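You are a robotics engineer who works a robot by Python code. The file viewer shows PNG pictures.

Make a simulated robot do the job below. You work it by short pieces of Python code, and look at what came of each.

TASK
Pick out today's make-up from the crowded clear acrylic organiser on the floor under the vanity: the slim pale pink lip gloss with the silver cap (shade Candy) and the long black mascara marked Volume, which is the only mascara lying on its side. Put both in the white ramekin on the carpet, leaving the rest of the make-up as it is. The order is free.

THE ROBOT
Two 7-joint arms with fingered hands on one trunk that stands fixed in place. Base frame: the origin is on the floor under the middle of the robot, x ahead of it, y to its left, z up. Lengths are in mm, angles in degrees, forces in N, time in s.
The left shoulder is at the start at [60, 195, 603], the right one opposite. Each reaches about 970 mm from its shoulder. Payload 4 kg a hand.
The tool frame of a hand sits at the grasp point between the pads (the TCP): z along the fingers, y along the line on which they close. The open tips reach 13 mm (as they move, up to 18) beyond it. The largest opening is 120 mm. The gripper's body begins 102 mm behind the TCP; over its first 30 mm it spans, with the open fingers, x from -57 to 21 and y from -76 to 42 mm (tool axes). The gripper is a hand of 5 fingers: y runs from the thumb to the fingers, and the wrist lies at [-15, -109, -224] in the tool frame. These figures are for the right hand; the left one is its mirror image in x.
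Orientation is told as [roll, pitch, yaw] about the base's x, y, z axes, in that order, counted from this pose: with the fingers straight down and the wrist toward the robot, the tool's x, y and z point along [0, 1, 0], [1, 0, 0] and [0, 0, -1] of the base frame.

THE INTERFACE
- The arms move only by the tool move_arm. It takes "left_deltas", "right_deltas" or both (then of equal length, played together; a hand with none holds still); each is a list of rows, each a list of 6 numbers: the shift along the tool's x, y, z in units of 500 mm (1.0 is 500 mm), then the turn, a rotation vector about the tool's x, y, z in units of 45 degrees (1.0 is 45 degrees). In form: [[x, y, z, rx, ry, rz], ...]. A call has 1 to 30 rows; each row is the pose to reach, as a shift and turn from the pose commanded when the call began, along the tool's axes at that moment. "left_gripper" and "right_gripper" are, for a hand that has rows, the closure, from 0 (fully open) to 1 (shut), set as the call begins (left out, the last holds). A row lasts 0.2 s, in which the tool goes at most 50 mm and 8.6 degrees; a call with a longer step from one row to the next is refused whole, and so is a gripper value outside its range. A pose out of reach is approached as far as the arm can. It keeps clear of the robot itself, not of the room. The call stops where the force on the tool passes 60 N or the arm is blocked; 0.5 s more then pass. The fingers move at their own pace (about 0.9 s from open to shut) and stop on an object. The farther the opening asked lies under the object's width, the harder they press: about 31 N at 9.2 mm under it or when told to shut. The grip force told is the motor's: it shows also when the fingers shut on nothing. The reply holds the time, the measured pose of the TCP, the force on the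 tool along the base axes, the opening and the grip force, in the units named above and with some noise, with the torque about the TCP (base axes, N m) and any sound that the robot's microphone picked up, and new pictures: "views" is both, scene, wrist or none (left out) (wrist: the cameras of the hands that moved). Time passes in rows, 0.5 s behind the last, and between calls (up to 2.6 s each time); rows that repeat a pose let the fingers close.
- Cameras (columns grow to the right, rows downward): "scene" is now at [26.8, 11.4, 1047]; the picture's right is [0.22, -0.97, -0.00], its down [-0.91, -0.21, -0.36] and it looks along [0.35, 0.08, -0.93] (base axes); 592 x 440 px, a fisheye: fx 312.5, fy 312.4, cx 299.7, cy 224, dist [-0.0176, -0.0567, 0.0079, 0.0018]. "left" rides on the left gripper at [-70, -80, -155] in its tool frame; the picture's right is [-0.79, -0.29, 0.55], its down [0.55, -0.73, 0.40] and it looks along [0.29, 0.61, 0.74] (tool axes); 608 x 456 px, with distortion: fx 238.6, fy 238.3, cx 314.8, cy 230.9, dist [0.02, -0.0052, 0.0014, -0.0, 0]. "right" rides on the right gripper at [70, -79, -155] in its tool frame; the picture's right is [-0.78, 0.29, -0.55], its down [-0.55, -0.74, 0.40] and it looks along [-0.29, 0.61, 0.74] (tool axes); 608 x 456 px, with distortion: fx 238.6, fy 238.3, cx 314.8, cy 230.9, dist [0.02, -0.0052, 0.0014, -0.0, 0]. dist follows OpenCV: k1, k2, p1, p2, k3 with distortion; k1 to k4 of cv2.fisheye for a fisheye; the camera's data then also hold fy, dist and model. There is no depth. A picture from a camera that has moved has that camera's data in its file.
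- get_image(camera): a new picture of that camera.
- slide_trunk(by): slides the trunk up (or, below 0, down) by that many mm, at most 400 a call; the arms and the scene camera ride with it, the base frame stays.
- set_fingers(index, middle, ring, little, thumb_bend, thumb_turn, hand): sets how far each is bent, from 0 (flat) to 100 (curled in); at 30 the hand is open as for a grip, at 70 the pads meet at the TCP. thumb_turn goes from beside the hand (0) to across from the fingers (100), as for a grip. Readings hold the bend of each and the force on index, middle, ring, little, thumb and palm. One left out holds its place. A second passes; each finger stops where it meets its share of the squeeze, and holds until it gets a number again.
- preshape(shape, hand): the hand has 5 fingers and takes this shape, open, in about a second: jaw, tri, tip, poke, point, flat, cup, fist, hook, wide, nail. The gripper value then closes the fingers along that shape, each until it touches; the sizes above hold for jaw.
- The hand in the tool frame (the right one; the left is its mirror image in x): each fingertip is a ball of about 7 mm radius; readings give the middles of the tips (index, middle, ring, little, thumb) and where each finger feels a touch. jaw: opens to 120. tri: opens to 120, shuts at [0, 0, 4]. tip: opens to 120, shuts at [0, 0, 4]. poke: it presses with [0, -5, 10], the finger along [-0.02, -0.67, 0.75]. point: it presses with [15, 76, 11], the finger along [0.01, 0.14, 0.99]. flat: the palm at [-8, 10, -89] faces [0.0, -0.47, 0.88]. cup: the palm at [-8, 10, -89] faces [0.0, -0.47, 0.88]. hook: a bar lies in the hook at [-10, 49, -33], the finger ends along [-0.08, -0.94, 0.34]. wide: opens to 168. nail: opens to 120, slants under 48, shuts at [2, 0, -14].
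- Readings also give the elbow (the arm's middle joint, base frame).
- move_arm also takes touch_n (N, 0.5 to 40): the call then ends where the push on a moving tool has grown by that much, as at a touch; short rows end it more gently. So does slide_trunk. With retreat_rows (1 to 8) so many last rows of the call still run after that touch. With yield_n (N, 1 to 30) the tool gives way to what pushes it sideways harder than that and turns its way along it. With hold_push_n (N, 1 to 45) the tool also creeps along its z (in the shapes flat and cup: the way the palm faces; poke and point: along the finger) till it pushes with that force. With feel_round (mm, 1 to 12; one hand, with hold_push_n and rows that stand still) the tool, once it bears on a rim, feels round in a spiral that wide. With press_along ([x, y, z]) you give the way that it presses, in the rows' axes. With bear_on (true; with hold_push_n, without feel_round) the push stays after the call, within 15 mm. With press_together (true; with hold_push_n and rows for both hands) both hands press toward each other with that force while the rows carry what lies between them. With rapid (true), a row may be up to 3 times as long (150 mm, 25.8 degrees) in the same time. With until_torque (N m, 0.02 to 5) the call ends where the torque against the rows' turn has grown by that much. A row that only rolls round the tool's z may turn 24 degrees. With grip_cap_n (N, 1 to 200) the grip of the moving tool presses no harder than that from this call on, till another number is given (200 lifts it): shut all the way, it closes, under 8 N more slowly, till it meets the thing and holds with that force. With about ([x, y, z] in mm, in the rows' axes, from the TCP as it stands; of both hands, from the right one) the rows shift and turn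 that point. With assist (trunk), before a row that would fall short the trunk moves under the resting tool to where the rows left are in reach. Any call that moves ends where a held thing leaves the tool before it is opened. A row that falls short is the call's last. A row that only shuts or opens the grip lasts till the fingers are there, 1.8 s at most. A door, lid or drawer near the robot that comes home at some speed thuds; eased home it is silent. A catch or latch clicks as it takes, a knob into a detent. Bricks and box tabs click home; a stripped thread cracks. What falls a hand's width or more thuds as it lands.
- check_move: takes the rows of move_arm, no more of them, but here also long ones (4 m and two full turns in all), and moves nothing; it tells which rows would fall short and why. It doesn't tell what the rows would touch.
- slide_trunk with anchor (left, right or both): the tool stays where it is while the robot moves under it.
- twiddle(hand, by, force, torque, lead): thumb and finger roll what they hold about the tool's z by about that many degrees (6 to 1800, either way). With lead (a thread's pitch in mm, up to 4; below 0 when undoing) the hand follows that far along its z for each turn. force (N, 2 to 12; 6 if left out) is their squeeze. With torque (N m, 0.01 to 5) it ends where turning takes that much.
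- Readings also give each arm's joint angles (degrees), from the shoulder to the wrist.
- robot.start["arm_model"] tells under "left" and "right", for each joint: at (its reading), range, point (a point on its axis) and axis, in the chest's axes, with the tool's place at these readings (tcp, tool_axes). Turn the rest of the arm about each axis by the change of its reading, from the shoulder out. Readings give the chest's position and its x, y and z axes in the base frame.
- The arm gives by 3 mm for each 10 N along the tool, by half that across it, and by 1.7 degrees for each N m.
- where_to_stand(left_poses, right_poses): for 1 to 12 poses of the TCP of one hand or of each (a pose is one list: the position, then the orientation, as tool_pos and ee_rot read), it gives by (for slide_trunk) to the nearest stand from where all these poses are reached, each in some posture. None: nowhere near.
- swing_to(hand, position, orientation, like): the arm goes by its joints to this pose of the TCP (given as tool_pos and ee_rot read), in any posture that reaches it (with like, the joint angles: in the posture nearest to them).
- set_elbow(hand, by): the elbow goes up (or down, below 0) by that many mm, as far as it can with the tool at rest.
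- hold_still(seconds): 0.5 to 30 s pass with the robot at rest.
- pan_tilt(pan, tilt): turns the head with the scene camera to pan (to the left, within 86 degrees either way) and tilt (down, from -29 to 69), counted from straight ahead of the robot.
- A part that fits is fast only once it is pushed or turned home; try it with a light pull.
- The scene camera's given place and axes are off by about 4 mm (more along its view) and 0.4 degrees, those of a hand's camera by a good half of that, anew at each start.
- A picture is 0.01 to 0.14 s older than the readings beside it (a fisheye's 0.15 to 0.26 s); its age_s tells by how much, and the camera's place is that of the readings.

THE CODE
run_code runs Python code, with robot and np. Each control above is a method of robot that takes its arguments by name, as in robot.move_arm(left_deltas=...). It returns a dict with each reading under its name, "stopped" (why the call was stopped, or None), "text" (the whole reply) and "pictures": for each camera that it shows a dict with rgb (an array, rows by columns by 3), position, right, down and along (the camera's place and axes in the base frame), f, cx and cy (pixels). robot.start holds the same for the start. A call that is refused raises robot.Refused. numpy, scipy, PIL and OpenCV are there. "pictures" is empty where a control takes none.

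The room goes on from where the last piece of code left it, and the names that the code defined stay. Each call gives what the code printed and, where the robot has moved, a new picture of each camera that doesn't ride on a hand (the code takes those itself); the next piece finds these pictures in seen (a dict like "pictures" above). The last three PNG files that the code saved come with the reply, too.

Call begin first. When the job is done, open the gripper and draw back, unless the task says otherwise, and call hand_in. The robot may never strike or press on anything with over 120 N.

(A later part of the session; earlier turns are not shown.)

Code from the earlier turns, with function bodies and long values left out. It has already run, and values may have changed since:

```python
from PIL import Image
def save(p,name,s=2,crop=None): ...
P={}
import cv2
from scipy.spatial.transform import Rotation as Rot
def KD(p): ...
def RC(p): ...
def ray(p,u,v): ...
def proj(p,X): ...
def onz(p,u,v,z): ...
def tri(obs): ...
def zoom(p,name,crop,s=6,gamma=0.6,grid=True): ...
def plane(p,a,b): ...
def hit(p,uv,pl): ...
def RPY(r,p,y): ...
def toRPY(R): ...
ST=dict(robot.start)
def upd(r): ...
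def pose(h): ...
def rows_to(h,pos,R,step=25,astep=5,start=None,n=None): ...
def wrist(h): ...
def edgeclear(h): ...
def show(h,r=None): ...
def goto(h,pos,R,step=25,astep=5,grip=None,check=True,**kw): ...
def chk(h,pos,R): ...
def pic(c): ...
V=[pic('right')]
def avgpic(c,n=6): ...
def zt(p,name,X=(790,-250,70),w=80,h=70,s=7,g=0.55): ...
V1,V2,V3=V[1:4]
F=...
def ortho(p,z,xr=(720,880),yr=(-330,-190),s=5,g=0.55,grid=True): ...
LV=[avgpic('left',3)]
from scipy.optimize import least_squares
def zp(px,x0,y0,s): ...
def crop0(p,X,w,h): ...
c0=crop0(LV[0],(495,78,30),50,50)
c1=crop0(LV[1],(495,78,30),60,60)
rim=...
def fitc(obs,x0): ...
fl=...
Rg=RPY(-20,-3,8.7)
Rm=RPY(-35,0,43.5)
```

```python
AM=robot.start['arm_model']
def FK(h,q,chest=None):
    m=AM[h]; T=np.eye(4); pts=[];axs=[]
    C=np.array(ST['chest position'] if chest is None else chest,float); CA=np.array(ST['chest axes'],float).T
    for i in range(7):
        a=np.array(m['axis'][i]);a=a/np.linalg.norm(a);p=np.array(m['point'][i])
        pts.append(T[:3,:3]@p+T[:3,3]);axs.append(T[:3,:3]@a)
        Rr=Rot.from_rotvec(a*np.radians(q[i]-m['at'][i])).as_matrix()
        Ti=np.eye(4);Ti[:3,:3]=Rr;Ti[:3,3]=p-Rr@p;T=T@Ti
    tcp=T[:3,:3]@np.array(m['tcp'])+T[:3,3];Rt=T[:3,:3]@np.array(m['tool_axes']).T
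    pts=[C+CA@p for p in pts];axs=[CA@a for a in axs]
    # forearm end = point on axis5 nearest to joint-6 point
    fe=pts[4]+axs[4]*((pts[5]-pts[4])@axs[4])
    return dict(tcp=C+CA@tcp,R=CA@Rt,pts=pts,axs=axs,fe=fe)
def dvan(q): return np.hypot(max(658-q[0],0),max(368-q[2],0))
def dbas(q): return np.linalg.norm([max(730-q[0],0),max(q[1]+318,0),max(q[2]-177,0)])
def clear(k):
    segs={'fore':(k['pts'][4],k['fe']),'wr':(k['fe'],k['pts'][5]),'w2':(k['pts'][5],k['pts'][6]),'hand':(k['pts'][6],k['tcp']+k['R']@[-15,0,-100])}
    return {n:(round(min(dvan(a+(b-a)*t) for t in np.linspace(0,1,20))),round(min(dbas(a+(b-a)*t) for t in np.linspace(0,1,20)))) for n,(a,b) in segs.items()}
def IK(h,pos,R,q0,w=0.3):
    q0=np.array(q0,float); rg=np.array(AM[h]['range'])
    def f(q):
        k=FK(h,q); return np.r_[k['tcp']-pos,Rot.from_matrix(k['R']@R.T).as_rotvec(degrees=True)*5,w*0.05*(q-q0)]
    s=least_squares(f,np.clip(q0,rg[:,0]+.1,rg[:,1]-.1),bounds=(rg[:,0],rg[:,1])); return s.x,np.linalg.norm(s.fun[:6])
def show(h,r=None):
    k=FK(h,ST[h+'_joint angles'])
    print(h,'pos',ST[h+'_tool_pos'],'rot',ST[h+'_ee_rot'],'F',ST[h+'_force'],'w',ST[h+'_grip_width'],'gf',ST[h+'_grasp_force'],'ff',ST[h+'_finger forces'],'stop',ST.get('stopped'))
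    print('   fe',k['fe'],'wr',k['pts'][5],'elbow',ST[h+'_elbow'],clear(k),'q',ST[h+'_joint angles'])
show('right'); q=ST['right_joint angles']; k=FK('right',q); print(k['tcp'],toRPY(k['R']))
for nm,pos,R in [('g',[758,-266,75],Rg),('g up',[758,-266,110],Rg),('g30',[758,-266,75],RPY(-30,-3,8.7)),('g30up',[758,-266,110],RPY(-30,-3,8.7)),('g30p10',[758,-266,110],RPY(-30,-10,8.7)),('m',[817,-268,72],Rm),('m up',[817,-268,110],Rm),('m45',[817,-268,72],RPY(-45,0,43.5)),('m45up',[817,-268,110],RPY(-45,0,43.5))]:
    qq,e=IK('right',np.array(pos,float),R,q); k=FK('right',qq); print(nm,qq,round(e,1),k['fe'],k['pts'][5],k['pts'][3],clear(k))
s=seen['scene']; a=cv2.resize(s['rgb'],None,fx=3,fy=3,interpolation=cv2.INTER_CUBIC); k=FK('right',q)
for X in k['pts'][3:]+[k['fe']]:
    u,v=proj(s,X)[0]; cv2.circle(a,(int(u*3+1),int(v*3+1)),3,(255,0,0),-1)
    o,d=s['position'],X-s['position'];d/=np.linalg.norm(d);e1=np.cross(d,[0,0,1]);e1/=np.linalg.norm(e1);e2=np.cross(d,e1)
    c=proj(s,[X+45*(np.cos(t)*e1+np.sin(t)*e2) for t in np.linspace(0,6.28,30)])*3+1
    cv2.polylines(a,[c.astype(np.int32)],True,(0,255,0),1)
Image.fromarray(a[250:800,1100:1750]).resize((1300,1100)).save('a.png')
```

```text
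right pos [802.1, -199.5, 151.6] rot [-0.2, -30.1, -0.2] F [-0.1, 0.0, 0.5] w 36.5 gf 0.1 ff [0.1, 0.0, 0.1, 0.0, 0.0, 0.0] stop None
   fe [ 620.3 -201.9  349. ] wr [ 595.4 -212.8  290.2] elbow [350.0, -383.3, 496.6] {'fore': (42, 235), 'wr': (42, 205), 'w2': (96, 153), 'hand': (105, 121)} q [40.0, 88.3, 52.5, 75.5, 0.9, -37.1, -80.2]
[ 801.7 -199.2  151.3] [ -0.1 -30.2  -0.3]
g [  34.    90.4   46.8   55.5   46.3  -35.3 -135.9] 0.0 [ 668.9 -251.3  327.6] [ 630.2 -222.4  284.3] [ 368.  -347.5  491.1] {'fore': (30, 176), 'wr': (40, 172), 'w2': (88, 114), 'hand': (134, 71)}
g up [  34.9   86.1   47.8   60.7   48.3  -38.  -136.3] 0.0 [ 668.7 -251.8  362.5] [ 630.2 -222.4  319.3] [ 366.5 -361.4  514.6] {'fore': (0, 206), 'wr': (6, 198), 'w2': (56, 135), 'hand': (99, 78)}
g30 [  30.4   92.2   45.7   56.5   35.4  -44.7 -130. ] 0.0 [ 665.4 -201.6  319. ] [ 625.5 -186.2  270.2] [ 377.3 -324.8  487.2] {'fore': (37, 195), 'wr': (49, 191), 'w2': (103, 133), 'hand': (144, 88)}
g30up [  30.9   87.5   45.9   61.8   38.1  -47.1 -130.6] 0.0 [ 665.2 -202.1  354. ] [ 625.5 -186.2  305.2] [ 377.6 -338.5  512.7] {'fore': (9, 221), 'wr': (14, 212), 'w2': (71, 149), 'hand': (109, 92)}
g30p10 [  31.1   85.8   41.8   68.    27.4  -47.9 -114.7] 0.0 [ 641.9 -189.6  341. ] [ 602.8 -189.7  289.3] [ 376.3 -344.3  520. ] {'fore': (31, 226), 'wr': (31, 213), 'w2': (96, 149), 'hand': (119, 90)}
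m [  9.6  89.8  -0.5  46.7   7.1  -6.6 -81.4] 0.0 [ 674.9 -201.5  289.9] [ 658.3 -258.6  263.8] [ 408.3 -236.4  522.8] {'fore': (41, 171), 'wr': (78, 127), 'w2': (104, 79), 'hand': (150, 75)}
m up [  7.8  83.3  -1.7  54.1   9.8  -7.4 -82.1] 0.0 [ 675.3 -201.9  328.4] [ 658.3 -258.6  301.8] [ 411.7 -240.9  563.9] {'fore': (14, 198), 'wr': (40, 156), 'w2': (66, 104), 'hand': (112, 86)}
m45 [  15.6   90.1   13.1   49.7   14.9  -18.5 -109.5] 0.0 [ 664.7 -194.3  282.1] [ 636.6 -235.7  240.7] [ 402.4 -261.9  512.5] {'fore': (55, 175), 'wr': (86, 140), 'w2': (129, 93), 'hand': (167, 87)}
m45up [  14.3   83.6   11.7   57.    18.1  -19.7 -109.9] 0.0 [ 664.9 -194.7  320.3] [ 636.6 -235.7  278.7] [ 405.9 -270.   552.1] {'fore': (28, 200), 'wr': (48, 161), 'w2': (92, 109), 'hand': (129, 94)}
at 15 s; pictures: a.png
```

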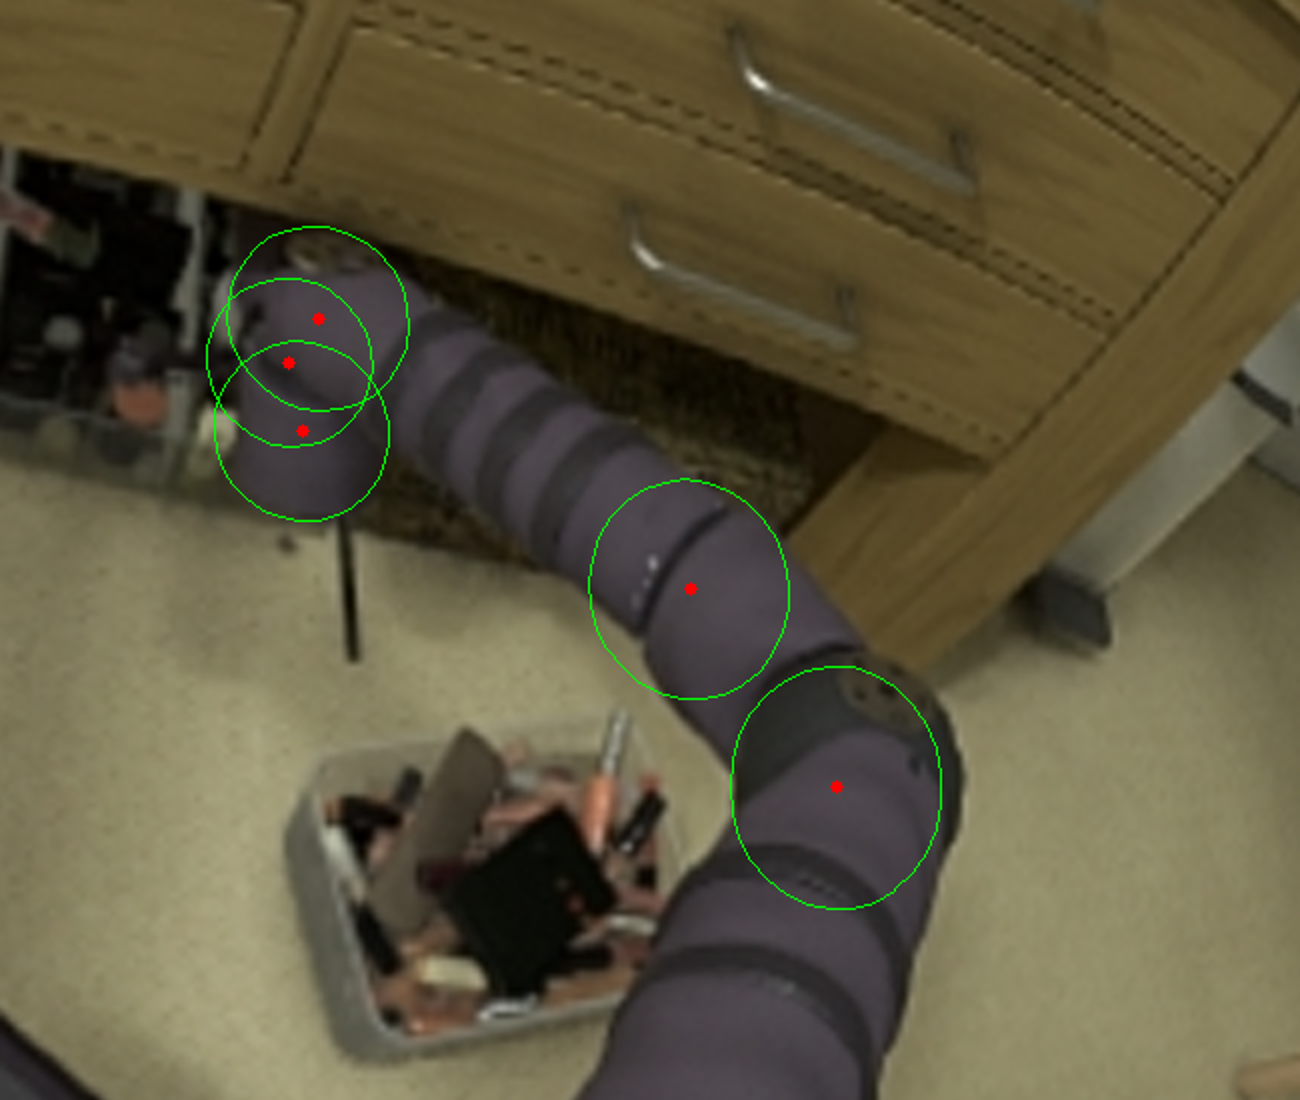

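```python
r=goto('right',[740,-200,140],RPY(0,-30,0),step=10)
rng=np.random.default_rng(0)
def allIK(pos,R,n=40):
    rg=np.array(AM['right']['range']); out=[]
    for i in range(n):
        q0=rng.uniform(rg[:,0]*.9,rg[:,1]*.9); q0[3]=70;q0[1]=rng.uniform(50,110)
        qq,e=IK('right',np.array(pos,float),R,q0,w=0.05)
        if e<1.5:
            k=FK('right',qq);c=clear(k);out.append((min(c['fore'][0],c['wr'][0]),qq,k))
    out.sort(key=lambda t:-t[0]);return out
for nm,pos,R in [('g',[758,-266,100],Rg),('m',[817,-268,100],Rm)]:
    print(nm)
    for c,qq,k in allIK(pos,R,50): print('  ',c,qq,'fe',k['fe'],'el',k['pts'][3])
```

```text
89.2   37.9   74.3 -153.1   41.5   70.2] fe [ 583.1 -221.4  264.8] el [ 350.1 -377.6  483.5]
   65 [-24.3 103.6 -60.3  72.6 -18.8 -19.2  47.2] fe [ 590.2 -196.5  265.4] el [383.  -57.2 518.8]
   65 [-25.5 107.1 -65.5  73.5 -22.8 -22.   56.9] fe [ 586.3 -206.7  264.3] el [376.  -48.4 503.5]
   65 [  21.2   78.4    6.2   74.5 -152.3   28.   103. ] fe [ 586.  -256.1  276. ] el [ 391.8 -322.4  566.5]
   65 [-24.  103.  -59.3  72.4 -17.8 -18.7  45.1] fe [ 591.1 -194.3  265.8] el [384.4 -59.1 521.7]
   65 [  38.9   89.1   37.8   74.3 -153.1   41.5   70.3] fe [ 583.1 -221.5  264.9] el [ 350.3 -377.6  483.9]
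   65 [   7.2   77.7  -17.1   72.1 -164.    17.8  136.1] fe [ 603.3 -280.3  298. ] el [ 409.3 -259.8  595.4]
   64 [-17.   92.3 -41.6  64.9  17.5  -8.7 -10.2] fe [ 630.7 -159.2  294.5] el [ 404.4 -106.1  563.7]
   55 [-16.   91.3 -40.1  63.5  24.4  -7.6 -19.1] fe [ 638.1 -158.5  301.3] el [ 406.1 -112.4  566.9]
   35 [-14.1  89.7 -37.9  60.7  40.3  -5.5 -38.4] fe [ 653.3 -162.1  316.4] el [ 409.  -125.2  572.3]
   30 [-25.3 118.  -96.3  58.3 121.4  28.6 -59.5] fe [ 666.8 -173.8  332. ] el [360.4 -45.1 458.7]
   25 [  47.6  107.    84.1   63.1   26.5  -50.2 -160.9] fe [ 653.3 -272.7  343.1] el [ 315.3 -367.5  400.2]
   18 [-23.9 107.8 -79.9  57.5 112.7  20.8 -69.4] fe [ 671.6 -181.7  338.4] el [381.3 -60.2 504.1]
   15 [  41.2   94.    62.5   60.9   39.2  -43.2 -145.5] fe [ 663.6 -260.5  349.8] el [ 347.1 -373.   466.6]
   13 [  39.6   92.1   58.8   60.6   41.4  -41.8 -143. ] fe [ 665.1 -258.2  350.7] el [ 352.5 -370.7  477.7]
   13 [  39.1   91.5   57.6   60.5   42.   -41.4 -142.2] fe [ 665.6 -257.5  350.9] el [ 354.2 -369.7  481.1]
   12 [-11.4  87.5 -36.3  57.6  66.   -3.1 -67.9] fe [ 671.  -180.4  337.4] el [ 412.3 -144.4  578.9]
   11 [-11.1  87.3 -36.2  57.5  67.8  -3.  -70. ] fe [ 671.9 -182.3  338.8] el [ 412.5 -146.1  579.4]
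   6 [-10.3  86.6 -35.6  57.1  73.7  -2.8 -77.2] fe [ 674.5 -188.8  342.8] el [ 413.3 -152.1  581.3]
   6 [  30.1   84.    38.2   59.    52.3  -33.8 -130.4] fe [ 671.5 -245.7  353.6] el [ 378.8 -344.9  529.8]
   4 [  26.    81.8   30.1   58.6   56.3  -30.6 -125.8] fe [ 673.3 -240.9  354.2] el [ 387.4 -330.1  546.1]
   0 [   9.7   79.     0.4   57.3   70.   -18.2 -109.9] fe [ 677.4 -223.5  353.9] el [ 409.5 -260.7  584.9]
   0 [   6.    79.4   -6.4   57.2   73.   -15.3 -106.4] fe [ 677.8 -219.5  353.3] el [ 412.3 -242.7  588.9]
   0 [   7.3   79.2   -4.    57.2   71.9  -16.3 -107.6] fe [ 677.7 -220.9  353.5] el [ 411.4 -249.1  587.7]
   0 [ -3.5  82.4 -24.1  56.8  79.8  -7.4 -95.9] fe [ 678.  -208.   350.7] el [ 415.6 -192.6  590.3]
   0 [   8.    79.1   -2.7   57.3   71.4  -16.8 -108.3] fe [ 677.6 -221.7  353.6] el [ 410.9 -252.4  586.9]
   0 [   3.2   80.   -11.4   57.    75.1  -13.  -103.6] fe [ 678.  -216.5  352.8] el [ 413.9 -228.8  590.6]
   0 [   4.5   79.7   -9.    57.1   74.1  -14.1 -104.9] fe [ 678.  -217.9  353. ] el [ 413.2 -235.4  589.9]
m
   76 [  44.7  106.3   64.1   60.9 -153.4   27.6    3.5] fe [ 620.5 -223.3  252.7] el [ 322.2 -353.   396.6]
   76 [  45.9  115.1   79.7   60.6 -154.8   33.1  -12.6] fe [ 627.5 -209.6  262.5] el [ 308.  -330.5  361.6]
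   76 [ -9.7  95.4 -42.7  60.9 -26.3 -25.2  -4.2] fe [ 623.5 -216.3  257.1] el [ 409.  -142.3  530.9]
   76 [  36.1   92.2   33.8   58.6 -164.    15.2   47.1] fe [ 617.2 -270.3  243.1] el [ 357.3 -357.5  469.6]
   76 [-15.3 106.9 -64.9  60.6 -25.  -33.3  19.9] fe [ 616.5 -240.   245.9] el [ 391.2 -103.   484.7]
   76 [-16.2 113.  -75.8  60.  -22.5 -36.6  30.1] fe [ 615.6 -251.2  243.6] el [379.5 -93.2 457.6]
   76 [ 27.5  87.3  15.1  50.  157.6   5.  105.1] fe [ 646.4 -318.7  270.6] el [ 379.6 -333.2  505.3]
   76 [-14.2 103.7 -59.1  60.8 -26.  -31.3  14.1] fe [ 617.5 -233.8  247.9] el [ 396.9 -111.   498.4]
   76 [  36.1   92.2   33.8   58.6 -164.    15.2   47.1] fe [ 617.2 -270.3  243.1] el [ 357.3 -357.5  469.6]
   76 [  36.1   92.2   33.8   58.6 -164.    15.2   47.1] fe [ 617.2 -270.3  243.1] el [ 357.3 -357.5  469.6]
   76 [ 28.3  87.5  16.2  51.3 164.    6.2  97.3] fe [ 641.  -314.9  264.8] el [ 377.8 -336.1  503.1]
   76 [-16.2 116.2 -81.5  59.7 -20.9 -38.1  35. ] fe [ 615.7 -256.8  243. ] el [373.  -91.  443.3]
   76 [-16.  118.  -84.8  59.4 -19.9 -38.9  37.8] fe [ 615.9 -259.9  242.8] el [369.2 -90.5 435.1]
   76 [  36.1   92.2   33.8   58.6 -164.    15.2   47.1] fe [ 617.2 -270.3  243.1] el [ 357.3 -357.5  469.6]
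   76 [ 43.8 118.  106.2  46.3  42.3 -33.3 126.1] fe [ 662.  -323.2  287.8] el [ 314.6 -321.8  363.9]
   76 [ 43.8 118.  106.2  46.3  42.3 -33.3 126.1] fe [ 662.  -323.2  287.8] el [ 314.6 -321.8  363.9]
   76 [ 28.3  87.5  16.2  51.3 164.    6.2  97.3] fe [ 641.  -314.9  264.8] el [ 377.8 -336.1  503.1]
   76 [-15.9 110.2 -70.7  60.3 -23.8 -35.2  25.5] fe [ 615.8 -246.   244.5] el [385.1 -96.9 470.4]
   76 [-16.  118.  -84.8  59.4 -19.9 -38.9  37.8] fe [ 615.9 -259.9  242.8] el [369.2 -90.5 435.1]
   76 [  45.7  118.    85.1   60.4 -155.9   34.7  -17.5] fe [ 630.1 -206.2  266. ] el [ 304.4 -320.4  351.6]
   76 [ -8.2  93.5 -38.3  60.7 -25.7 -23.5  -9.6] fe [ 626.  -211.9  260.4] el [ 411.1 -152.1  537.4]
   76 [-16.  118.  -84.8  59.4 -19.9 -38.9  37.8] fe [ 615.9 -259.9  242.8] el [369.2 -90.5 435.1]
   76 [ 43.8 118.  106.2  46.3  42.3 -33.3 126.1] fe [ 662.  -323.2  287.8] el [ 314.6 -321.8  363.9]
   73 [ -4.4  90.  -28.7  60.1 -22.7 -19.6 -22.7] fe [ 633.2 -203.   269.8] el [ 414.2 -174.9  548.7]
   72 [ -4.   89.7 -27.8  60.  -22.4 -19.3 -23.9] fe [ 633.9 -202.3  270.8] el [ 414.4 -176.9  549.4]
   72 [ -3.8  89.5 -27.3  59.9 -22.1 -19.1 -24.8] fe [ 634.5 -201.8  271.4] el [ 414.5 -178.3  549.9]
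   66 [ -2.1  88.4 -23.4  59.5 -20.  -17.5 -30.8] fe [ 638.3 -198.9  276.3] el [ 415.  -187.8  552.8]
   66 [ 26.7  87.1  14.4  48.1 148.2   3.5 115.6] fe [ 654.1 -322.   279. ] el [ 381.6 -329.7  507.4]
   65 [ 42.9 107.4  83.2  44.5  55.9 -26.3 137.9] fe [ 670.6 -321.9  297.9] el [ 332.2 -345.2  404.9]
   63 [ -1.3  87.8 -21.4  59.2 -18.8 -16.7 -34.1] fe [ 640.5 -197.5  278.9] el [ 415.1 -192.6  554. ]
   60 [ 26.4  87.1  14.5  47.1 142.    2.5 121.9] fe [ 658.9 -323.   284.3] el [ 382.5 -327.9  508.2]
   59 [ 41.7 104.   75.5  44.   60.8 -23.7 141.6] fe [ 673.2 -321.   301.1] el [ 339.1 -348.8  419.8]
   56 [  0.7  86.8 -16.8  58.4 -15.2 -14.8 -42.1] fe [ 646.1 -195.2  285.7] el [ 415.1 -203.5  556. ]
   55 [  1.2  86.6 -15.9  58.2 -14.3 -14.4 -44. ] fe [ 647.5 -194.8  287.3] el [ 415.1 -205.9  556.3]
   50 [  2.5  86.  -13.   57.5 -11.5 -13.2 -49.7] fe [ 651.6 -194.   292.1] el [ 414.8 -212.6  556.9]
   46 [ 37.1  96.2  55.5  43.   74.5 -16.5 149.7] fe [ 678.7 -318.   307.8] el [ 357.5 -348.3  457.4]
   45 [ 36.9  95.9  54.8  42.9  75.  -16.3 149.9] fe [ 678.9 -317.9  308. ] el [ 358.2 -348.1  458.7]
   42 [ 26.5  87.6  18.8  44.  118.8  -1.5 141.9] fe [ 673.5 -320.9  301.4] el [ 383.3 -325.4  506.9]
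   38 [ 27.2  88.   22.1  43.3 110.7  -3.2 147.1] fe [ 677.  -319.1  305.6] el [ 382.2 -326.8  504.4]
   37 [ 27.3  88.   22.3  43.3 110.2  -3.4 147.4] fe [ 677.2 -319.   305.9] el [ 382.  -326.9  504.2]
   22 [  7.9  84.7  -1.9  53.1   7.7  -7.8 -79.9] fe [ 673.8 -200.7  316.8] el [ 412.3 -239.4  554.7]
   21 [  8.   84.7  -1.6  52.9   8.8  -7.6 -81.3] fe [ 674.8 -201.4  317.8] el [ 412.2 -240.3  554.5]
   21 [ -14.4  118.  -107.2   48.   147.5   37.7 -109.7] fe [ 691.5 -222.7  334.5] el [376.7 -99.9 445.4]
   0 [  -9.1   98.1  -63.3   44.2  121.3   24.9 -133.5] fe [ 699.6 -247.4  340.6] el [ 408.9 -151.4  521.6]
   0 [  11.3   85.     1.2   45.5   48.3   -0.8 -125. ] fe [ 697.5 -238.2  339.3] el [ 409.  -256.9  546.5]
   0 [  11.2   85.1   -0.1   44.7   54.5    0.3 -130.2] fe [ 698.9 -243.8  340.3] el [ 408.9 -256.8  545.8]
   0 [  11.3   84.9    1.6   45.9   45.    -1.3 -122. ] fe [ 696.6 -235.   338.7] el [ 409.1 -256.6  546.9]
   0 [  -0.7   89.8  -36.6   42.9  103.4   15.5 -144. ] fe [ 701.  -259.3  340.7] el [ 414.2 -201.5  542.9]
   0 [  11.3   84.9    2.    46.4   41.9   -1.8 -119.1] fe [ 695.5 -231.9  337.8] el [ 409.2 -256.1  547.4]
at 17 s; pictures: scene
```

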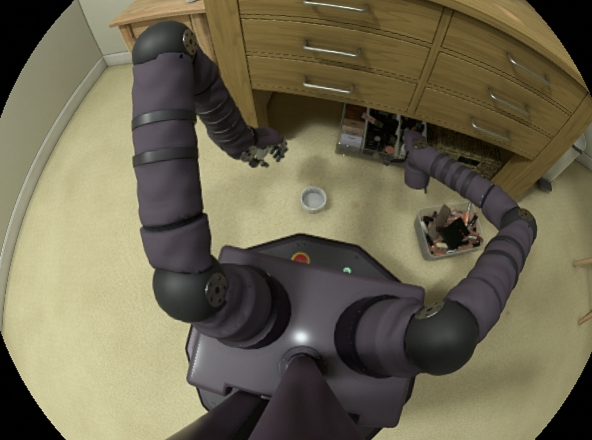

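```python
qf=[38.9,89.1,37.8,74.3,-150,41.5,70.3]
def cyl_pts(c,a,r,l0,l1,n=24):
    e1=np.cross(a,[0.3,0.5,0.8]);e1/=np.linalg.norm(e1);e2=np.cross(a,e1)
    return [c+a*l+r*(np.cos(t)*e1+np.sin(t)*e2) for l in np.linspace(l0,l1,6) for t in np.linspace(0,2*np.pi,n,endpoint=False)]
def gap(k):
    a6=k['fe']-k['pts'][5];a6/=np.linalg.norm(a6);a7=k['pts'][6]-k['pts'][5];a7/=np.linalg.norm(a7)
    fa=k['pts'][4]-k['fe'];lf=np.linalg.norm(fa)
    pts=cyl_pts(k['pts'][5],a7,44,-52,110)+cyl_pts(k['fe'],a6,42,-30,35)+cyl_pts(k['fe'],fa/lf,45,0,lf)
    return round(min(dvan(p) for p in pts)),round(min(dbas(p) for p in pts))
print('earlier pose',gap(FK('right',[40.0,88.3,52.5,75.5,0.9,-37.1,-80.2])))
q=qf
for nm,pos,R in [('g',[760,-278,72],RPY(-35,0,8.7)),('g up',[760,-278,105],RPY(-35,0,8.7)),('g up p',[760,-278,115],RPY(-35,-10,8.7)),('out',[650,-250,130],RPY(-35,-10,8.7)),('free',[480,-150,300],RPY(-35,-10,8.7)),('ram',[501,80,100],RPY(-35,0,40)),('ram',[501,80,30],RPY(-10,0,40)),('ram',[501,80,30],RPY(-10,0,10)),('m',[817,-268,70],Rm),('m up',[817,-268,100],Rm),('m up',[817,-268,110],RPY(-35,-10,43.5)),('m40',[817,-268,100],RPY(-42,0,43.5))]:
    qq,e=IK('right',np.array(pos,float),R,qf); k=FK('right',qq); print(nm,qq,round(e,1),k['fe'],k['pts'][5],k['pts'][3],gap(k))
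show('right')
```

```text
earlier pose (0, 92)
g [  31.6   94.8   31.1   65.1 -154.7   50.2   68.2] 0.0 [ 587.7 -188.   220.3] [ 635.1 -179.7  263.8] [ 368.4 -329.3  462. ] (47, 71)
g up [  32.2   90.3   32.4   71.1 -152.8   52.7   67.1] 0.0 [ 587.9 -186.8  252.9] [ 635.1 -179.7  296.8] [ 370.2 -343.3  486.5] (26, 88)
g up p [  30.6   85.5   22.5   76.4 -164.    52.9   89. ] 0.0 [ 562.2 -212.6  244. ] [ 603.8 -184.5  285.1] [ 373.4 -349.7  512.4] (57, 95)
out [  23.3   73.3    8.1  103.4 -164.    65.7  109. ] 0.0 [ 455.1 -201.3  273.7] [ 493.9 -156.5  300.1] [ 383.3 -341.8  592.4] (106, 195)
free [  38.9   74.1   40.9  144.6 -158.6  109.    90.4] 0.0 [282.3 -85.9 429.9] [323.8 -56.5 470.1] [ 346.7 -404.6  573.8] (222, 451)
ram [   9.5   98.3   25.1  107.5 -164.    81.1   82.7] 0.0 [313.8  54.2 255.4] [343.2  99.1 291.8] [ 403.1 -204.   483.1] (218, 404)
ram [  15.2   95.5   21.5  100.2 -164.    48.9   93.9] 16.6 [379.2  -0.8 226.8] [413.5  41.9 261.5] [ 400.2 -244.1  485.4] (196, 364)
ram [  24.1  110.1   34.    97.5 -164.    76.2  100. ] 0.0 [342.7  58.6 217. ] [389.9  84.9 252.9] [ 362.2 -247.6  397. ] (238, 374)
m [  36.9   98.6   38.3   52.3 -164.    14.1   40.6] 0.0 [ 616.2 -263.   212.8] [ 658.4 -258.6  261.8] [ 350.3 -343.   435. ] (40, 26)
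m up [  36.1   92.2   33.8   58.6 -164.    15.2   47.1] 0.0 [ 617.2 -270.3  243.1] [ 658.4 -258.6  291.8] [ 357.3 -357.5  469.6] (13, 39)
m up [  51.   110.8   70.    63.8 -164.    20.4    7.7] 0.0 [ 601.5 -244.1  238.4] [ 635.4 -280.4  280.1] [ 293.1 -363.9  369. ] (43, 30)
m40 [  46.1  111.4   69.7   60.4 -164.    29.1    1.1] 10.0 [ 615.1 -214.   240.2] [ 650.3 -248.   282.7] [ 311.2 -342.1  373.2] (28, 42)
right pos [740.0, -199.6, 138.7] rot [-0.1, -30.2, 0.3] F [0.1, 0.1, -0.9] w 36.5 gf 0.2 ff [0.1, 0.0, 0.0, 0.0, 0.0, 0.0] stop None
   fe [ 558.8 -202.5  336.9] wr [ 534.2 -216.2  278.5] elbow [316.9, -418.3, 491.0] {'fore': (104, 261), 'wr': (104, 243), 'w2': (131, 182), 'hand': (128, 120)} q [47.5, 86.9, 51.5, 90.1, -4.4, -44.6, -78.0]
at 17 s; pictures: none, as the robot has not moved
```

```python
qi=[-20,103,-60,70,-22,-25,35]
tests=[('g',[760,-278,72],RPY(-35,0,8.7)),('g up',[760,-278,105],RPY(-35,0,8.7)),('g up p',[760,-278,115],RPY(-35,-10,8.7)),('out',[650,-250,130],RPY(-35,-10,8.7)),('free',[520,-150,200],RPY(-35,-10,8.7)),('ram',[501,80,100],RPY(-35,0,40)),('ram',[501,80,30],RPY(-10,0,40)),('m',[817,-268,70],Rm),('m p',[817,-268,70],RPY(-35,-6,43.5)),('m up',[817,-268,100],Rm),('m up',[817,-268,110],RPY(-35,-10,43.5)),('m40',[817,-268,100],RPY(-42,0,43.5))]
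for nm,pos,R in tests:
    qq,e=IK('right',np.array(pos,float),R,qi); k=FK('right',qq); print(nm,qq,round(e,1),k['fe'],k['pts'][5],k['pts'][3],gap(k))
print()
qn=ST['right_joint angles']
for nm,pos,R in [('g',[760,-278,72],RPY(ro,pi,8.7)) for ro in(-35,-45,-55) for pi in (0,-8)]+[('m',[817,-268,70],RPY(ro,pi,43.5)) for ro in(-35,-45,-55) for pi in (0,-8)]:
    qq,e=IK('right',np.array(pos,float),R,qn); k=FK('right',qq); print(nm,toRPY(R),qq,round(e,1),k['fe'],k['pts'][5],k['pts'][3],gap(k))
```

```text
g [-25.2 118.  -72.   60.7  -5.3  -4.   42. ] 0.0 [ 597.2 -160.7  214.8] [ 635.1 -179.7  263.8] [353.2 -42.4 444.9] (47, 71)
g up [-28.6 113.5 -69.7  67.7 -11.   -6.7  44.4] 0.0 [ 596.  -163.1  247.9] [ 635.1 -179.7  296.8] [357.5 -28.4 474.8] (26, 88)
g up p [-31.7 118.  -73.3  66.9  30.   -9.9  15.2] 0.0 [ 591.4 -140.5  239.1] [ 603.8 -184.5  285.1] [340.8 -12.4 456.6] (57, 95)
out [-50.7 118.  -61.8  95.1  26.  -22.8  25.6] 0.0 [ 474.4 -120.8  249.5] [ 493.8 -156.5  300.1] [279.   67.8 479.2] (106, 195)
free [-85.8 115.1 -48.4 121.9  22.8 -19.1  43.8] 0.0 [333.9 -38.  315.6] [363.8 -56.5 370.1] [112.3 151.5 519.3] (184, 373)
ram [-95.8 118.  -41.   99.2  26.4 -14.1  22.3] 0.0 [302.1 117.6 245.3] [343.3  99.1 291.8] [ 56.  151.4 499.8] (233, 482)
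ram [-65.  107.1 -32.8  98.4   2.4 -36.   26.4] 0.0 [349.9  55.4 225.7] [402.3  28.7 252.9] [218.2 122.2 549.3] (232, 419)
m [-11.9 111.3 -67.4  53.9 -22.7 -31.3  20.8] 0.0 [ 616.3 -240.9  215.7] [ 658.4 -258.6  261.8] [ 384.6 -115.4  454.5] (40, 26)
m p [-11.3 112.2 -66.9  54.4 -14.4 -36.4  16. ] 0.0 [ 606.5 -245.9  203.6] [ 644.3 -272.   249.4] [ 382.6 -117.3  448.3] (60, 17)
m up [-15.6 108.2 -67.2  60.5 -24.6 -34.1  22.1] 0.0 [ 616.2 -242.4  245.3] [ 658.4 -258.6  291.8] [ 388.9 -100.3  479.1] (13, 39)
m up [-15.3 108.8 -66.5  63.1 -12.7 -43.3  16.3] 0.0 [ 599.9 -252.4  233.5] [ 635.4 -280.4  280. ] [ 387.7 -100.4  475.1] (43, 30)
m40 [-18.7 114.4 -72.8  60.6  -9.5 -32.5  14.4] 0.0 [ 605.9 -222.   227. ] [ 642.9 -242.2  276.2] [372.6 -77.8 453.4] (40, 44)

g [-35.    0.    8.7] [  30.7   95.9   51.1   52.8   32.3  -48.9 -138.4] 0.0 [ 672.9 -199.1  312.8] [ 635.1 -179.7  263.8] [ 375.7 -317.3  468.4] (0, 71)
g [-35.   -8.    8.7] [  31.3   93.6   45.3   60.    22.4  -49.6 -120.8] 0.0 [ 648.2 -185.8  299.1] [ 609.8 -183.6  246.8] [ 374.3 -327.3  476.5] (19, 75)
g [-45.    0.    8.7] [  27.2   99.3   50.3   50.7   23.5  -56.2 -136.8] 0.0 [ 667.6 -157.6  293.1] [ 630.3 -148.5  240.7] [ 380.6 -290.1  456. ] (15, 90)
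g [-45.   -8.    8.7] [  28.4   98.2   46.2   56.8   15.2  -58.3 -122.7] 0.0 [ 644.5 -148.   277.6] [ 608.2 -151.9  224. ] [ 377.9 -300.2  457.2] (36, 94)
g [-55.    0.    8.7] [  23.5  104.    50.4   45.9   15.1  -62.1 -137.4] 0.0 [ 661.8 -122.2  266.8] [ 626.3 -121.8  212.5] [ 381.1 -258.3  437.7] (41, 108)
g [-55.   -8.    8.7] [  24.8  103.7   47.1   50.6    8.3  -65.  -125.5] 0.0 [ 641.9 -114.9  250.5] [ 608.  -124.6  196.1] [ 378.2 -266.4  435. ] (60, 112)
m [-35.   -0.   43.5] [  9.1  90.   -1.4  47.4   4.5  -7.3 -77.7] 0.0 [ 672.3 -199.7  285.2] [ 658.3 -258.6  261.8] [ 409.3 -234.8  522. ] (16, 26)
m [-35.   -8.   43.5] [ 22.4  88.7  20.9  53.   -6.4 -12.8 -88.7] 0.0 [ 657.6 -226.8  282.9] [ 639.8 -276.2  244.8] [ 393.  -299.8  509. ] (20, 14)
m [-45.    0.   43.5] [  15.1   90.2   12.3   49.8   14.4  -18.7 -108.1] 0.0 [ 664.1 -193.1  279.3] [ 636.6 -235.7  238.7] [ 403.5 -260.5  511.7] (23, 39)
m [-45.   -8.   43.5] [  25.3   91.    26.8   56.3   -5.8  -24.6 -102.2] 0.0 [ 641.2 -207.6  265.4] [ 620.4 -251.1  222. ] [ 386.7 -307.4  493. ] (42, 31)
m [-55.    0.   43.5] [  21.7   93.7   25.6   53.1    3.7  -31.3 -119.5] 0.0 [ 644.2 -178.1  256.2] [ 618.  -216.   210.5] [ 392.  -282.6  484.2] (45, 54)
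m [-55.   -8.   43.5] [  27.1   95.    30.6   57.3  -11.8  -35.8 -108.4] 0.0 [ 623.3 -185.5  238.6] [ 604.6 -228.8  194.1] [ 380.1 -305.6  468.7] (70, 49)
at 17 s; pictures: none, as the robot has not moved
```

```python
Rg=RPY(-35,0,8.7)
r=goto('right',[640,-200,170],RPY(0,-25,0),step=15)
r=goto('right',[520,-170,240],RPY(-20,-5,8),step=15)
qa=np.array(ST['right_joint angles'])
qb,e=IK('right',np.array([540,-200,240.]),Rg,[35,80,40,120,-150,85,70]); print(qb,e)
for t in np.linspace(0,1,11):
    k=FK('right',qa+(qb-qa)*t); cam=k['tcp']+k['R']@[70,-79,-155]
    print(round(t,1),k['tcp'],cam,k['fe'],k['pts'][5],gap(k))
```

```text
right pos [638.9, -200.7, 169.2] rot [0.0, -24.5, -0.1] F [-0.5, 0.1, -0.9] w 36.5 gf 0.0 ff [0.0, 0.1, 0.1, 0.0, 0.1, 0.1] stop None
   fe [ 478.1 -204.4  384.9] wr [ 447.8 -214.9  328.6] elbow [282.6, -466.4, 536.6] {'fore': (180, 346), 'wr': (180, 337), 'w2': (165, 271), 'hand': (122, 188)} q [54.9, 77.4, 51.6, 111.7, 4.2, -53.6, -80.6]
right pos [521.5, -171.2, 241.1] rot [-19.9, -5.3, 7.9] F [-0.3, -0.4, 0.9] w 36.5 gf 0.1 ff [0.0, 0.1, 0.0, 0.0, 0.1, 0.0] stop None
   fe [ 430.5 -115.6  490.8] wr [ 384.2 -126.4  446.7] elbow [325.4, -423.7, 639.9] {'fore': (228, 479), 'wr': (228, 478), 'w2': (225, 411), 'hand': (153, 322)} q [41.1, 63.7, 52.9, 125.8, 39.0, -74.5, -98.4]
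[  44.4   74.3   41.1  130.1 -155.3   90.9   78.2] 0.001236614948329371
0.0 [ 519.8 -170.7  242.5] [414.2 -65.4 356.2] [ 430.5 -115.6  490.8] [ 384.2 -126.4  446.7] (165, 361)
0.1 [567.7 -86.3 254.1] [426.2 -43.5 369.5] [ 425.5 -116.7  479.8] [ 394.7 -136.3  426.2] (148, 341)
0.2 [565.3  -6.  275.6] [415.7 -33.7 385.3] [ 420.3 -117.6  469. ] [ 407.9 -143.7  411. ] (138, 342)
0.3 [521.   49.5 285.9] [395.7 -38.  394.5] [ 414.6 -118.4  458.5] [ 422.1 -147.9  401.2] (139, 359)
0.4 [458.8  67.1 274.3] [378.2 -50.7 395.9] [ 408.7 -119.1  448.3] [ 435.3 -148.4  397. ] (152, 361)
0.5 [405.7  46.2 243.5] [368.2 -63.2 391.1] [ 402.4 -119.6  438.3] [ 445.8 -145.4  397.6] (168, 354)
0.6 [381.3  -2.9 205.9] [365.  -69.9 380.3] [ 395.8 -120.   428.6] [ 451.8 -139.2  402.1] (156, 356)
0.7 [391.9 -64.4 176.9] [368.2 -70.7 362.8] [ 388.9 -120.3  419.2] [ 452.2 -130.6  409.3] (158, 347)
0.8 [ 431.6 -123.4  169.1] [380.6 -69.2 341.2] [ 381.8 -120.4  410.2] [ 446.2 -120.7  417.7] (161, 326)
0.9 [ 486.6 -169.9  189.6] [405.6 -68.1 324.6] [ 374.3 -120.4  401.4] [ 433.7 -110.6  425.7] (142, 322)
1.0 [ 540. -200.  240.] [439.8 -67.4 326.8] [ 366.7 -120.3  393. ] [ 415.1 -101.7  431.8] (137, 345)
at 22 s; pictures: scene
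```

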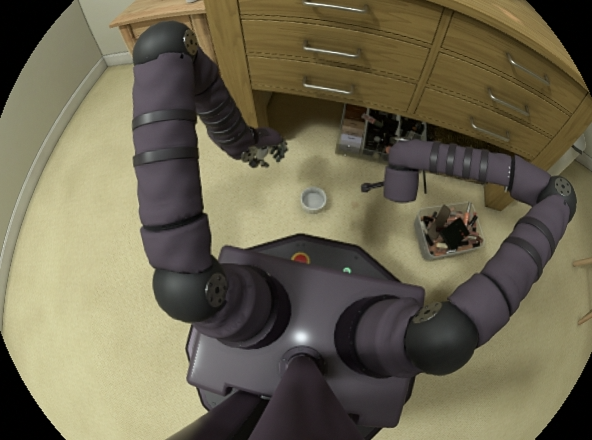

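```python
best=[]
for ro in(-20,-10,0,10):
  for pi in(-10,0,10):
    for ya in(10,30,50):
      pos=np.array([540,-200,240.]);R=RPY(ro,pi,ya)
      q1,e1=IK('right',pos,R,qa)
      q2,e2=IK('right',pos,R,np.r_[q1[:4],max(q1[4]-180,-160),-q1[5],q1[6]+180])
      if e1<1 and e2<1:
        dev=max(np.linalg.norm(FK('right',q1+(q2-q1)*t)['tcp']-pos) for t in np.linspace(0,1,11))
        best.append((round(dev),ro,pi,ya,q1,q2))
best.sort(key=lambda t:t[0])
for b in best[:12]: print(b)
```

```text
(30, -10, -10, 50, array([  49.6,   47.4,   41.3,  119.5,   20.3,   -7.6, -106.3]), array([  70.2,   62.7,   45.8,  126.5, -164. ,   15.5,   54.5]))
(38, -10, 0, 50, array([  25.5,   41.4,   20.3,  116.2,   28.3,   -4.6, -100.9]), array([  52.6,   50.4,   32.3,  124.7, -164. ,   13.4,   69.4]))
(42, 0, -10, 30, array([  53. ,   49.6,   45.1,  119. ,   33. ,  -15.3, -101.9]), array([  71.8,   65.4,   47.9,  128.2, -164. ,   25.5,   72. ]))
(53, -10, 10, 50, array([ -1.9,  42.4,  -4.8, 113.2,  26.8,   1. , -86. ]), array([  28.1,   42.8,   11. ,  121.4, -164. ,    7.2,   83.8]))
(53, 10, -10, 30, array([ 50.2,  48. ,  39.2, 113.8,  29.7,  -0.7, -91.8]), array([  69.6,   61.3,   44.1,  122.5, -164. ,    9.5,   80.6]))
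(58, -20, 0, 50, array([  36.3,   44.7,   33.4,  121. ,   34.2,  -20.2, -118.1]), array([  60. ,   57.8,   40.3,  130.4, -164. ,   30.7,   56.5]))
(73, 10, -10, 10, array([ 63.8,  57.8,  56.2, 120.7,  37.7, -27.5, -97.1]), array([  77.3,   74. ,   52.8,  130.7, -164. ,   37.8,   82.8]))
(77, 0, -10, 50, array([ 45.6,  46.5,  36. , 113.1,  18.3,   6.3, -96.8]), array([  64.1,   57.1,   39.5,  119.7, -164. ,   -0.4,   65.9]))
(78, -10, 0, 30, array([  45.8,   50.1,   44.1,  116.6,   54.4,  -28.5, -124. ]), array([  60.7,   60.9,   45.3,  130.9, -152.7,   40.5,   67.3]))
(80, -20, -10, 50, array([  53.3,   50.4,   46.3,  126. ,   16.1,  -22.9, -110.8]), array([  78.2,   76.1,   53.1,  132.1, -164. ,   33.1,   36.3]))
(81, 0, 0, 50, array([ 24.5,  42.3,  17.7, 111.4,  18.2,   7.7, -85.1]), array([  47.7,   48.3,   26.4,  118. , -164. ,   -1.9,   77.9]))
(81, 10, 0, 10, array([  61.4,   58.9,   55.9,  112.3,   67.2,  -28.9, -123.7]), array([  72.1,   71.4,   56.7,  129.6, -141.9,   42.6,   72.9]))
at 22 s; pictures: none, as the robot has not moved
```

```python
r=goto('right',[540,-200,240],RPY(-10,0,30),step=15)
r=upd(robot.swing_to(hand='right',position=[540,-200,240],orientation=[-10,0,30],like=[56,58,42,130,-152,39,68])); show('right')
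chk('right',[640,-250,130],Rg); chk('right',[760,-278,72],Rg)
```

```text
right pos [539.5, -198.3, 239.0] rot [-10.0, -0.1, 30.2] F [1.2, -0.5, 0.0] w 36.5 gf 0.0 ff [0.0, 0.1, 0.1, 0.0, 0.1, 0.0] stop None
   fe [ 482.9 -240.9  501.7] wr [ 430.7 -232.2  464.3] elbow [272.7, -455.2, 691.6] {'fore': (175, 415), 'wr': (175, 415), 'w2': (186, 361), 'hand': (125, 283)} q [49.4, 52.1, 48.2, 117.0, 55.3, -31.0, -127.8]
right pos [540.5, -200.0, 240.9] rot [-9.7, -0.1, 30.2] F [-0.7, -0.5, 0.8] w 36.5 gf 0.1 ff [0.1, 0.0, 0.0, 0.0, 0.0, 0.0] stop None
   fe [ 383.7 -242.5  424.5] wr [ 434.  -233.3  464.4] elbow [240.4, -496.7, 633.5] {'fore': (274, 432), 'wr': (224, 421), 'w2': (183, 358), 'hand': (122, 280)} q [60.1, 59.8, 44.6, 131.0, -153.0, 39.6, 68.4]
every row is in reach
right fingertips at the last pose, as now bent (base frame): [[665.0, -250.0, 125.0], [629.0, -227.0, 180.0], [627.0, -235.0, 196.0], [628.0, -240.0, 210.0], [614.0, -257.0, 126.0]]
every row is in reach
right fingertips at the last pose, as now bent (base frame): [[785.0, -279.0, 68.0], [749.0, -256.0, 123.0], [747.0, -263.0, 139.0], [748.0, -269.0, 153.0], [734.0, -286.0, 69.0]]
at 30 s; pictures: scene
```

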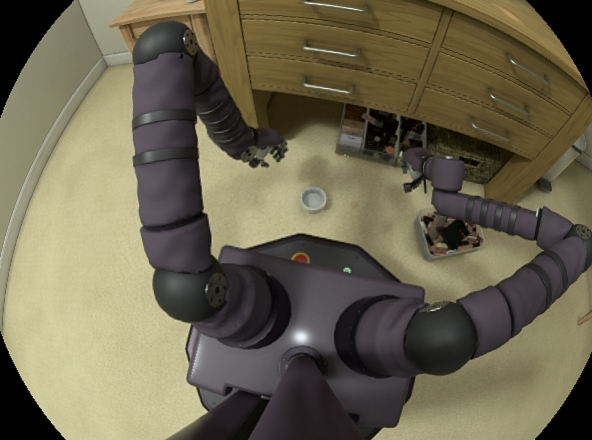

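```python
def show(h,r=None):
    k=FK(h,ST[h+'_joint angles'])
    print(h,'pos',ST[h+'_tool_pos'],'rot',ST[h+'_ee_rot'],'F',ST[h+'_force'],'w',ST[h+'_grip_width'],'gf',ST[h+'_grasp_force'],'ff',ST[h+'_finger forces'],'stop',ST.get('stopped'))
    print('   fe',k['fe'],'wr',k['pts'][5],'elbow',ST[h+'_elbow'],'gap',gap(k),'q',ST[h+'_joint angles'])
def tips(h='right'):
    p,R=pose(h); return p+np.array(ST[h+'_fingertips'])@R.T
def snap(n=6):
    r=upd(robot.hold_still(seconds=0.5)); p=avgpic('right',n); p['tips']=np.array(ST['right_fingertips']); p['pose']=pose('right'); V.append(p); return p
r=goto('right',[640,-250,130],Rg,step=15)
snap()
r=goto('right',[700,-265,112],Rg,step=10,grip=0.8)
p=snap(); print(ST['right_fingertips']); save(p,'a.png'); zt(p,'b.png',(760,-260,70));
```

```text
right pos [640.2, -251.3, 127.5] rot [-35.3, 0.0, 8.3] F [0.1, 0.0, -0.3] w 36.5 gf 0.1 ff [0.0, 0.0, 0.1, 0.0, 0.0, 0.1] stop None
   fe [ 466.5 -167.7  280.5] wr [ 515.  -150.7  320.2] elbow [340.7, -401.9, 515.5] gap (91, 191) q [41.2, 82.8, 32.3, 101.7, -160.9, 70.7, 76.7]
right pos [698.6, -264.0, 114.0] rot [-35.3, 0.2, 8.8] F [0.6, -0.6, -0.1] w 22.5 gf 0.0 ff [0.1, 0.0, 0.0, 0.0, 0.1, 0.1] stop None
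   fe [ 525.5 -178.5  266.1] wr [ 573.6 -164.8  307.5] elbow [356.4, -378.5, 508.0] gap (59, 138) q [37.0, 85.5, 31.9, 88.0, -157.6, 61.7, 72.9]
[[0.2, 19.1, 4.8], [-7.9, -7.9, -56.4], [-23.7, -9.4, -65.4], [-37.4, -9.6, -73.1], [0.3, -19.7, 4.7]]
at 35 s; pictures: scene, a.png, b.png
```

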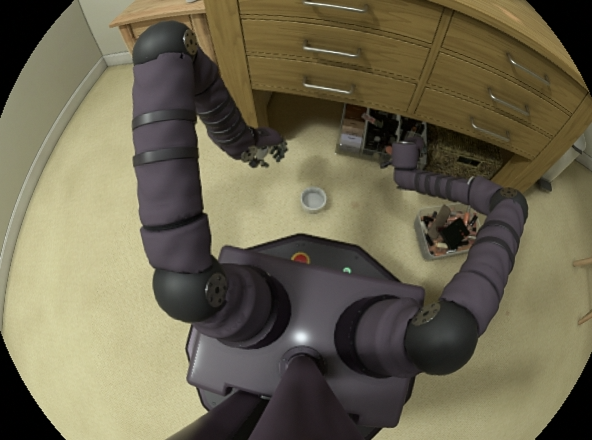

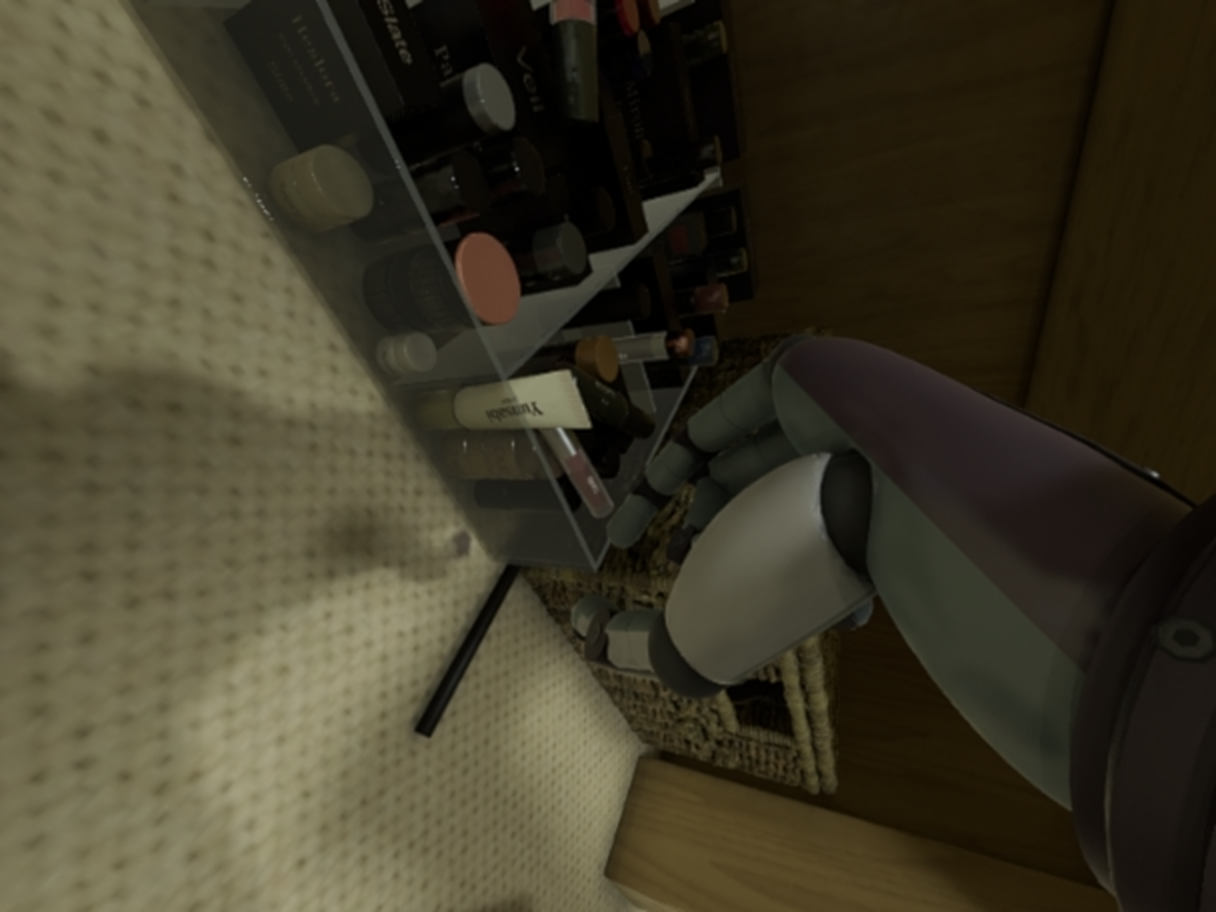

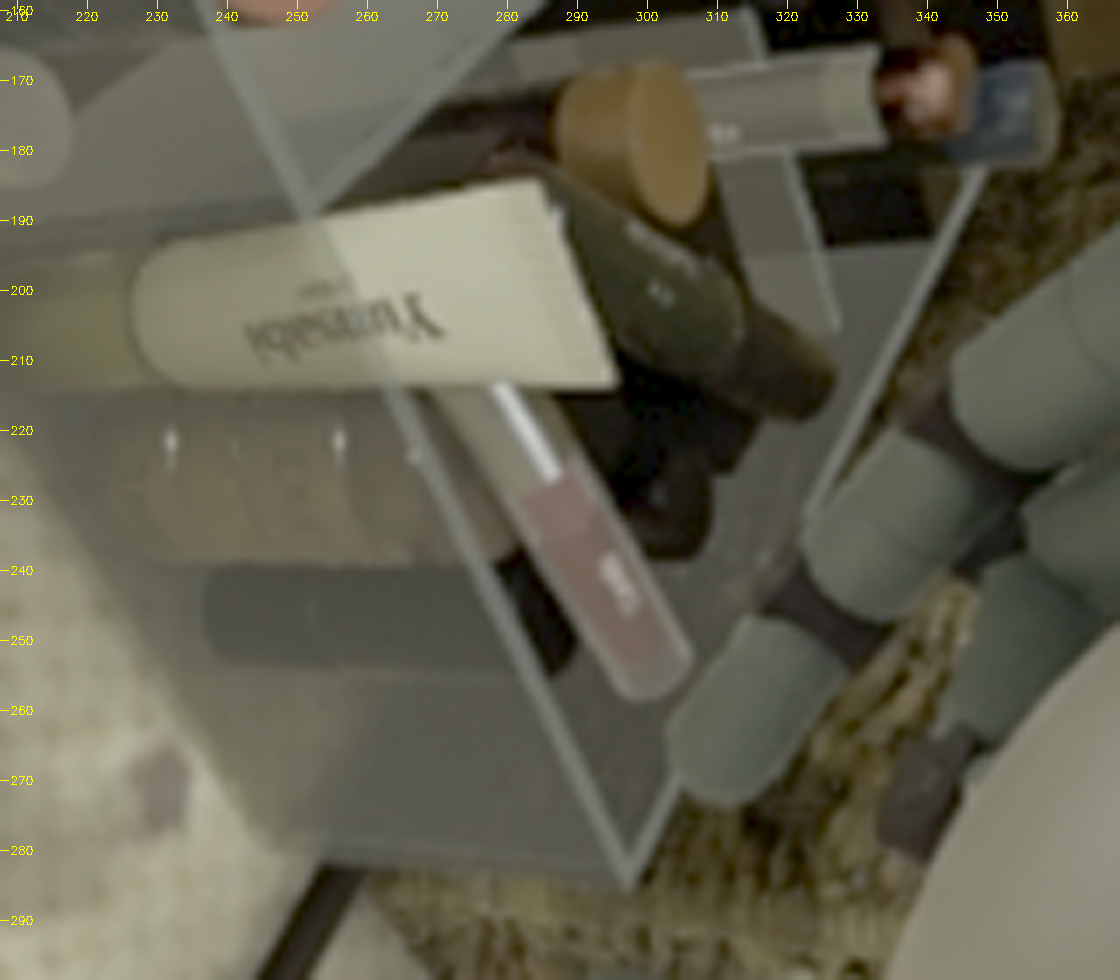

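```python
V5=V[5]
F2={
'candy':F['candy']+[(V5,296,242.5)],
'7ml':F['7ml']+[(V5,302,200.3)],
'tubeR':F['tubeR']+[(V5,296,214)],
'tubeL':F['tubeL']+[(V5,284.7,184)],
'gold':F['gold']+[(V5,303,179)],
'corner':[(V5,297.3,283.5),(V1,305.7,372.3),(V[0],313,276)],
'divend':[(V5,327,205.5),(V1,305,276)],
}
for k,o in F2.items(): print(k,*tri(o))
def circ(p,a,X,r,x0,y0,s,col=(255,0,0)):
    d=X-p['position'];d/=np.linalg.norm(d);e1=np.cross(d,[0,0,1]);e1/=np.linalg.norm(e1);e2=np.cross(d,e1)
    c=(proj(p,[X+r*(np.cos(t)*e1+np.sin(t)*e2) for t in np.linspace(0,6.28,40)])-[x0,y0]+.5)*s
    cv2.polylines(a,[np.round(c).astype(np.int32)],True,col,1)
def ztips(p,name,crop=(260,230,350,340),s=9):
    a=zoom(p,name,crop,s,0.55); pp,R=p['pose']
    for i in(0,4): circ(p,a,pp+R@p['tips'][i],7,crop[0],crop[1],s)
    Image.fromarray(a).save(name); return a
Image.fromarray(np.hstack([ztips(V[4],'a.png'),ztips(V5,'a.png')])).save('a.png')
zoom(V1,'b.png',(170,290,330,410),7,0.55);
```

```text
candy [ 756.8 -274.1   75.1] [0.4, 0.3, 0.8, 0.2]
7ml [ 793.6 -246.8   75.7] [0.8, 0.7, 0.9, 0.5]
tubeR [ 747.5 -232.8   94.3] [0.4, 0.5, 0.8, 0.3]
tubeL [ 748.6 -204.5   93.5] [1.0, 0.5, 0.5]
gold [ 813.1 -231.2   74.1] [0.6, 0.2, 0.6, 0.3]
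corner [ 735.8 -314.7   71.8] [0.7, 1.5, 1.0]
divend [ 890.  -314.    55.4] [0.2, 0.2]
at 35 s; pictures: a.png, b.png
```

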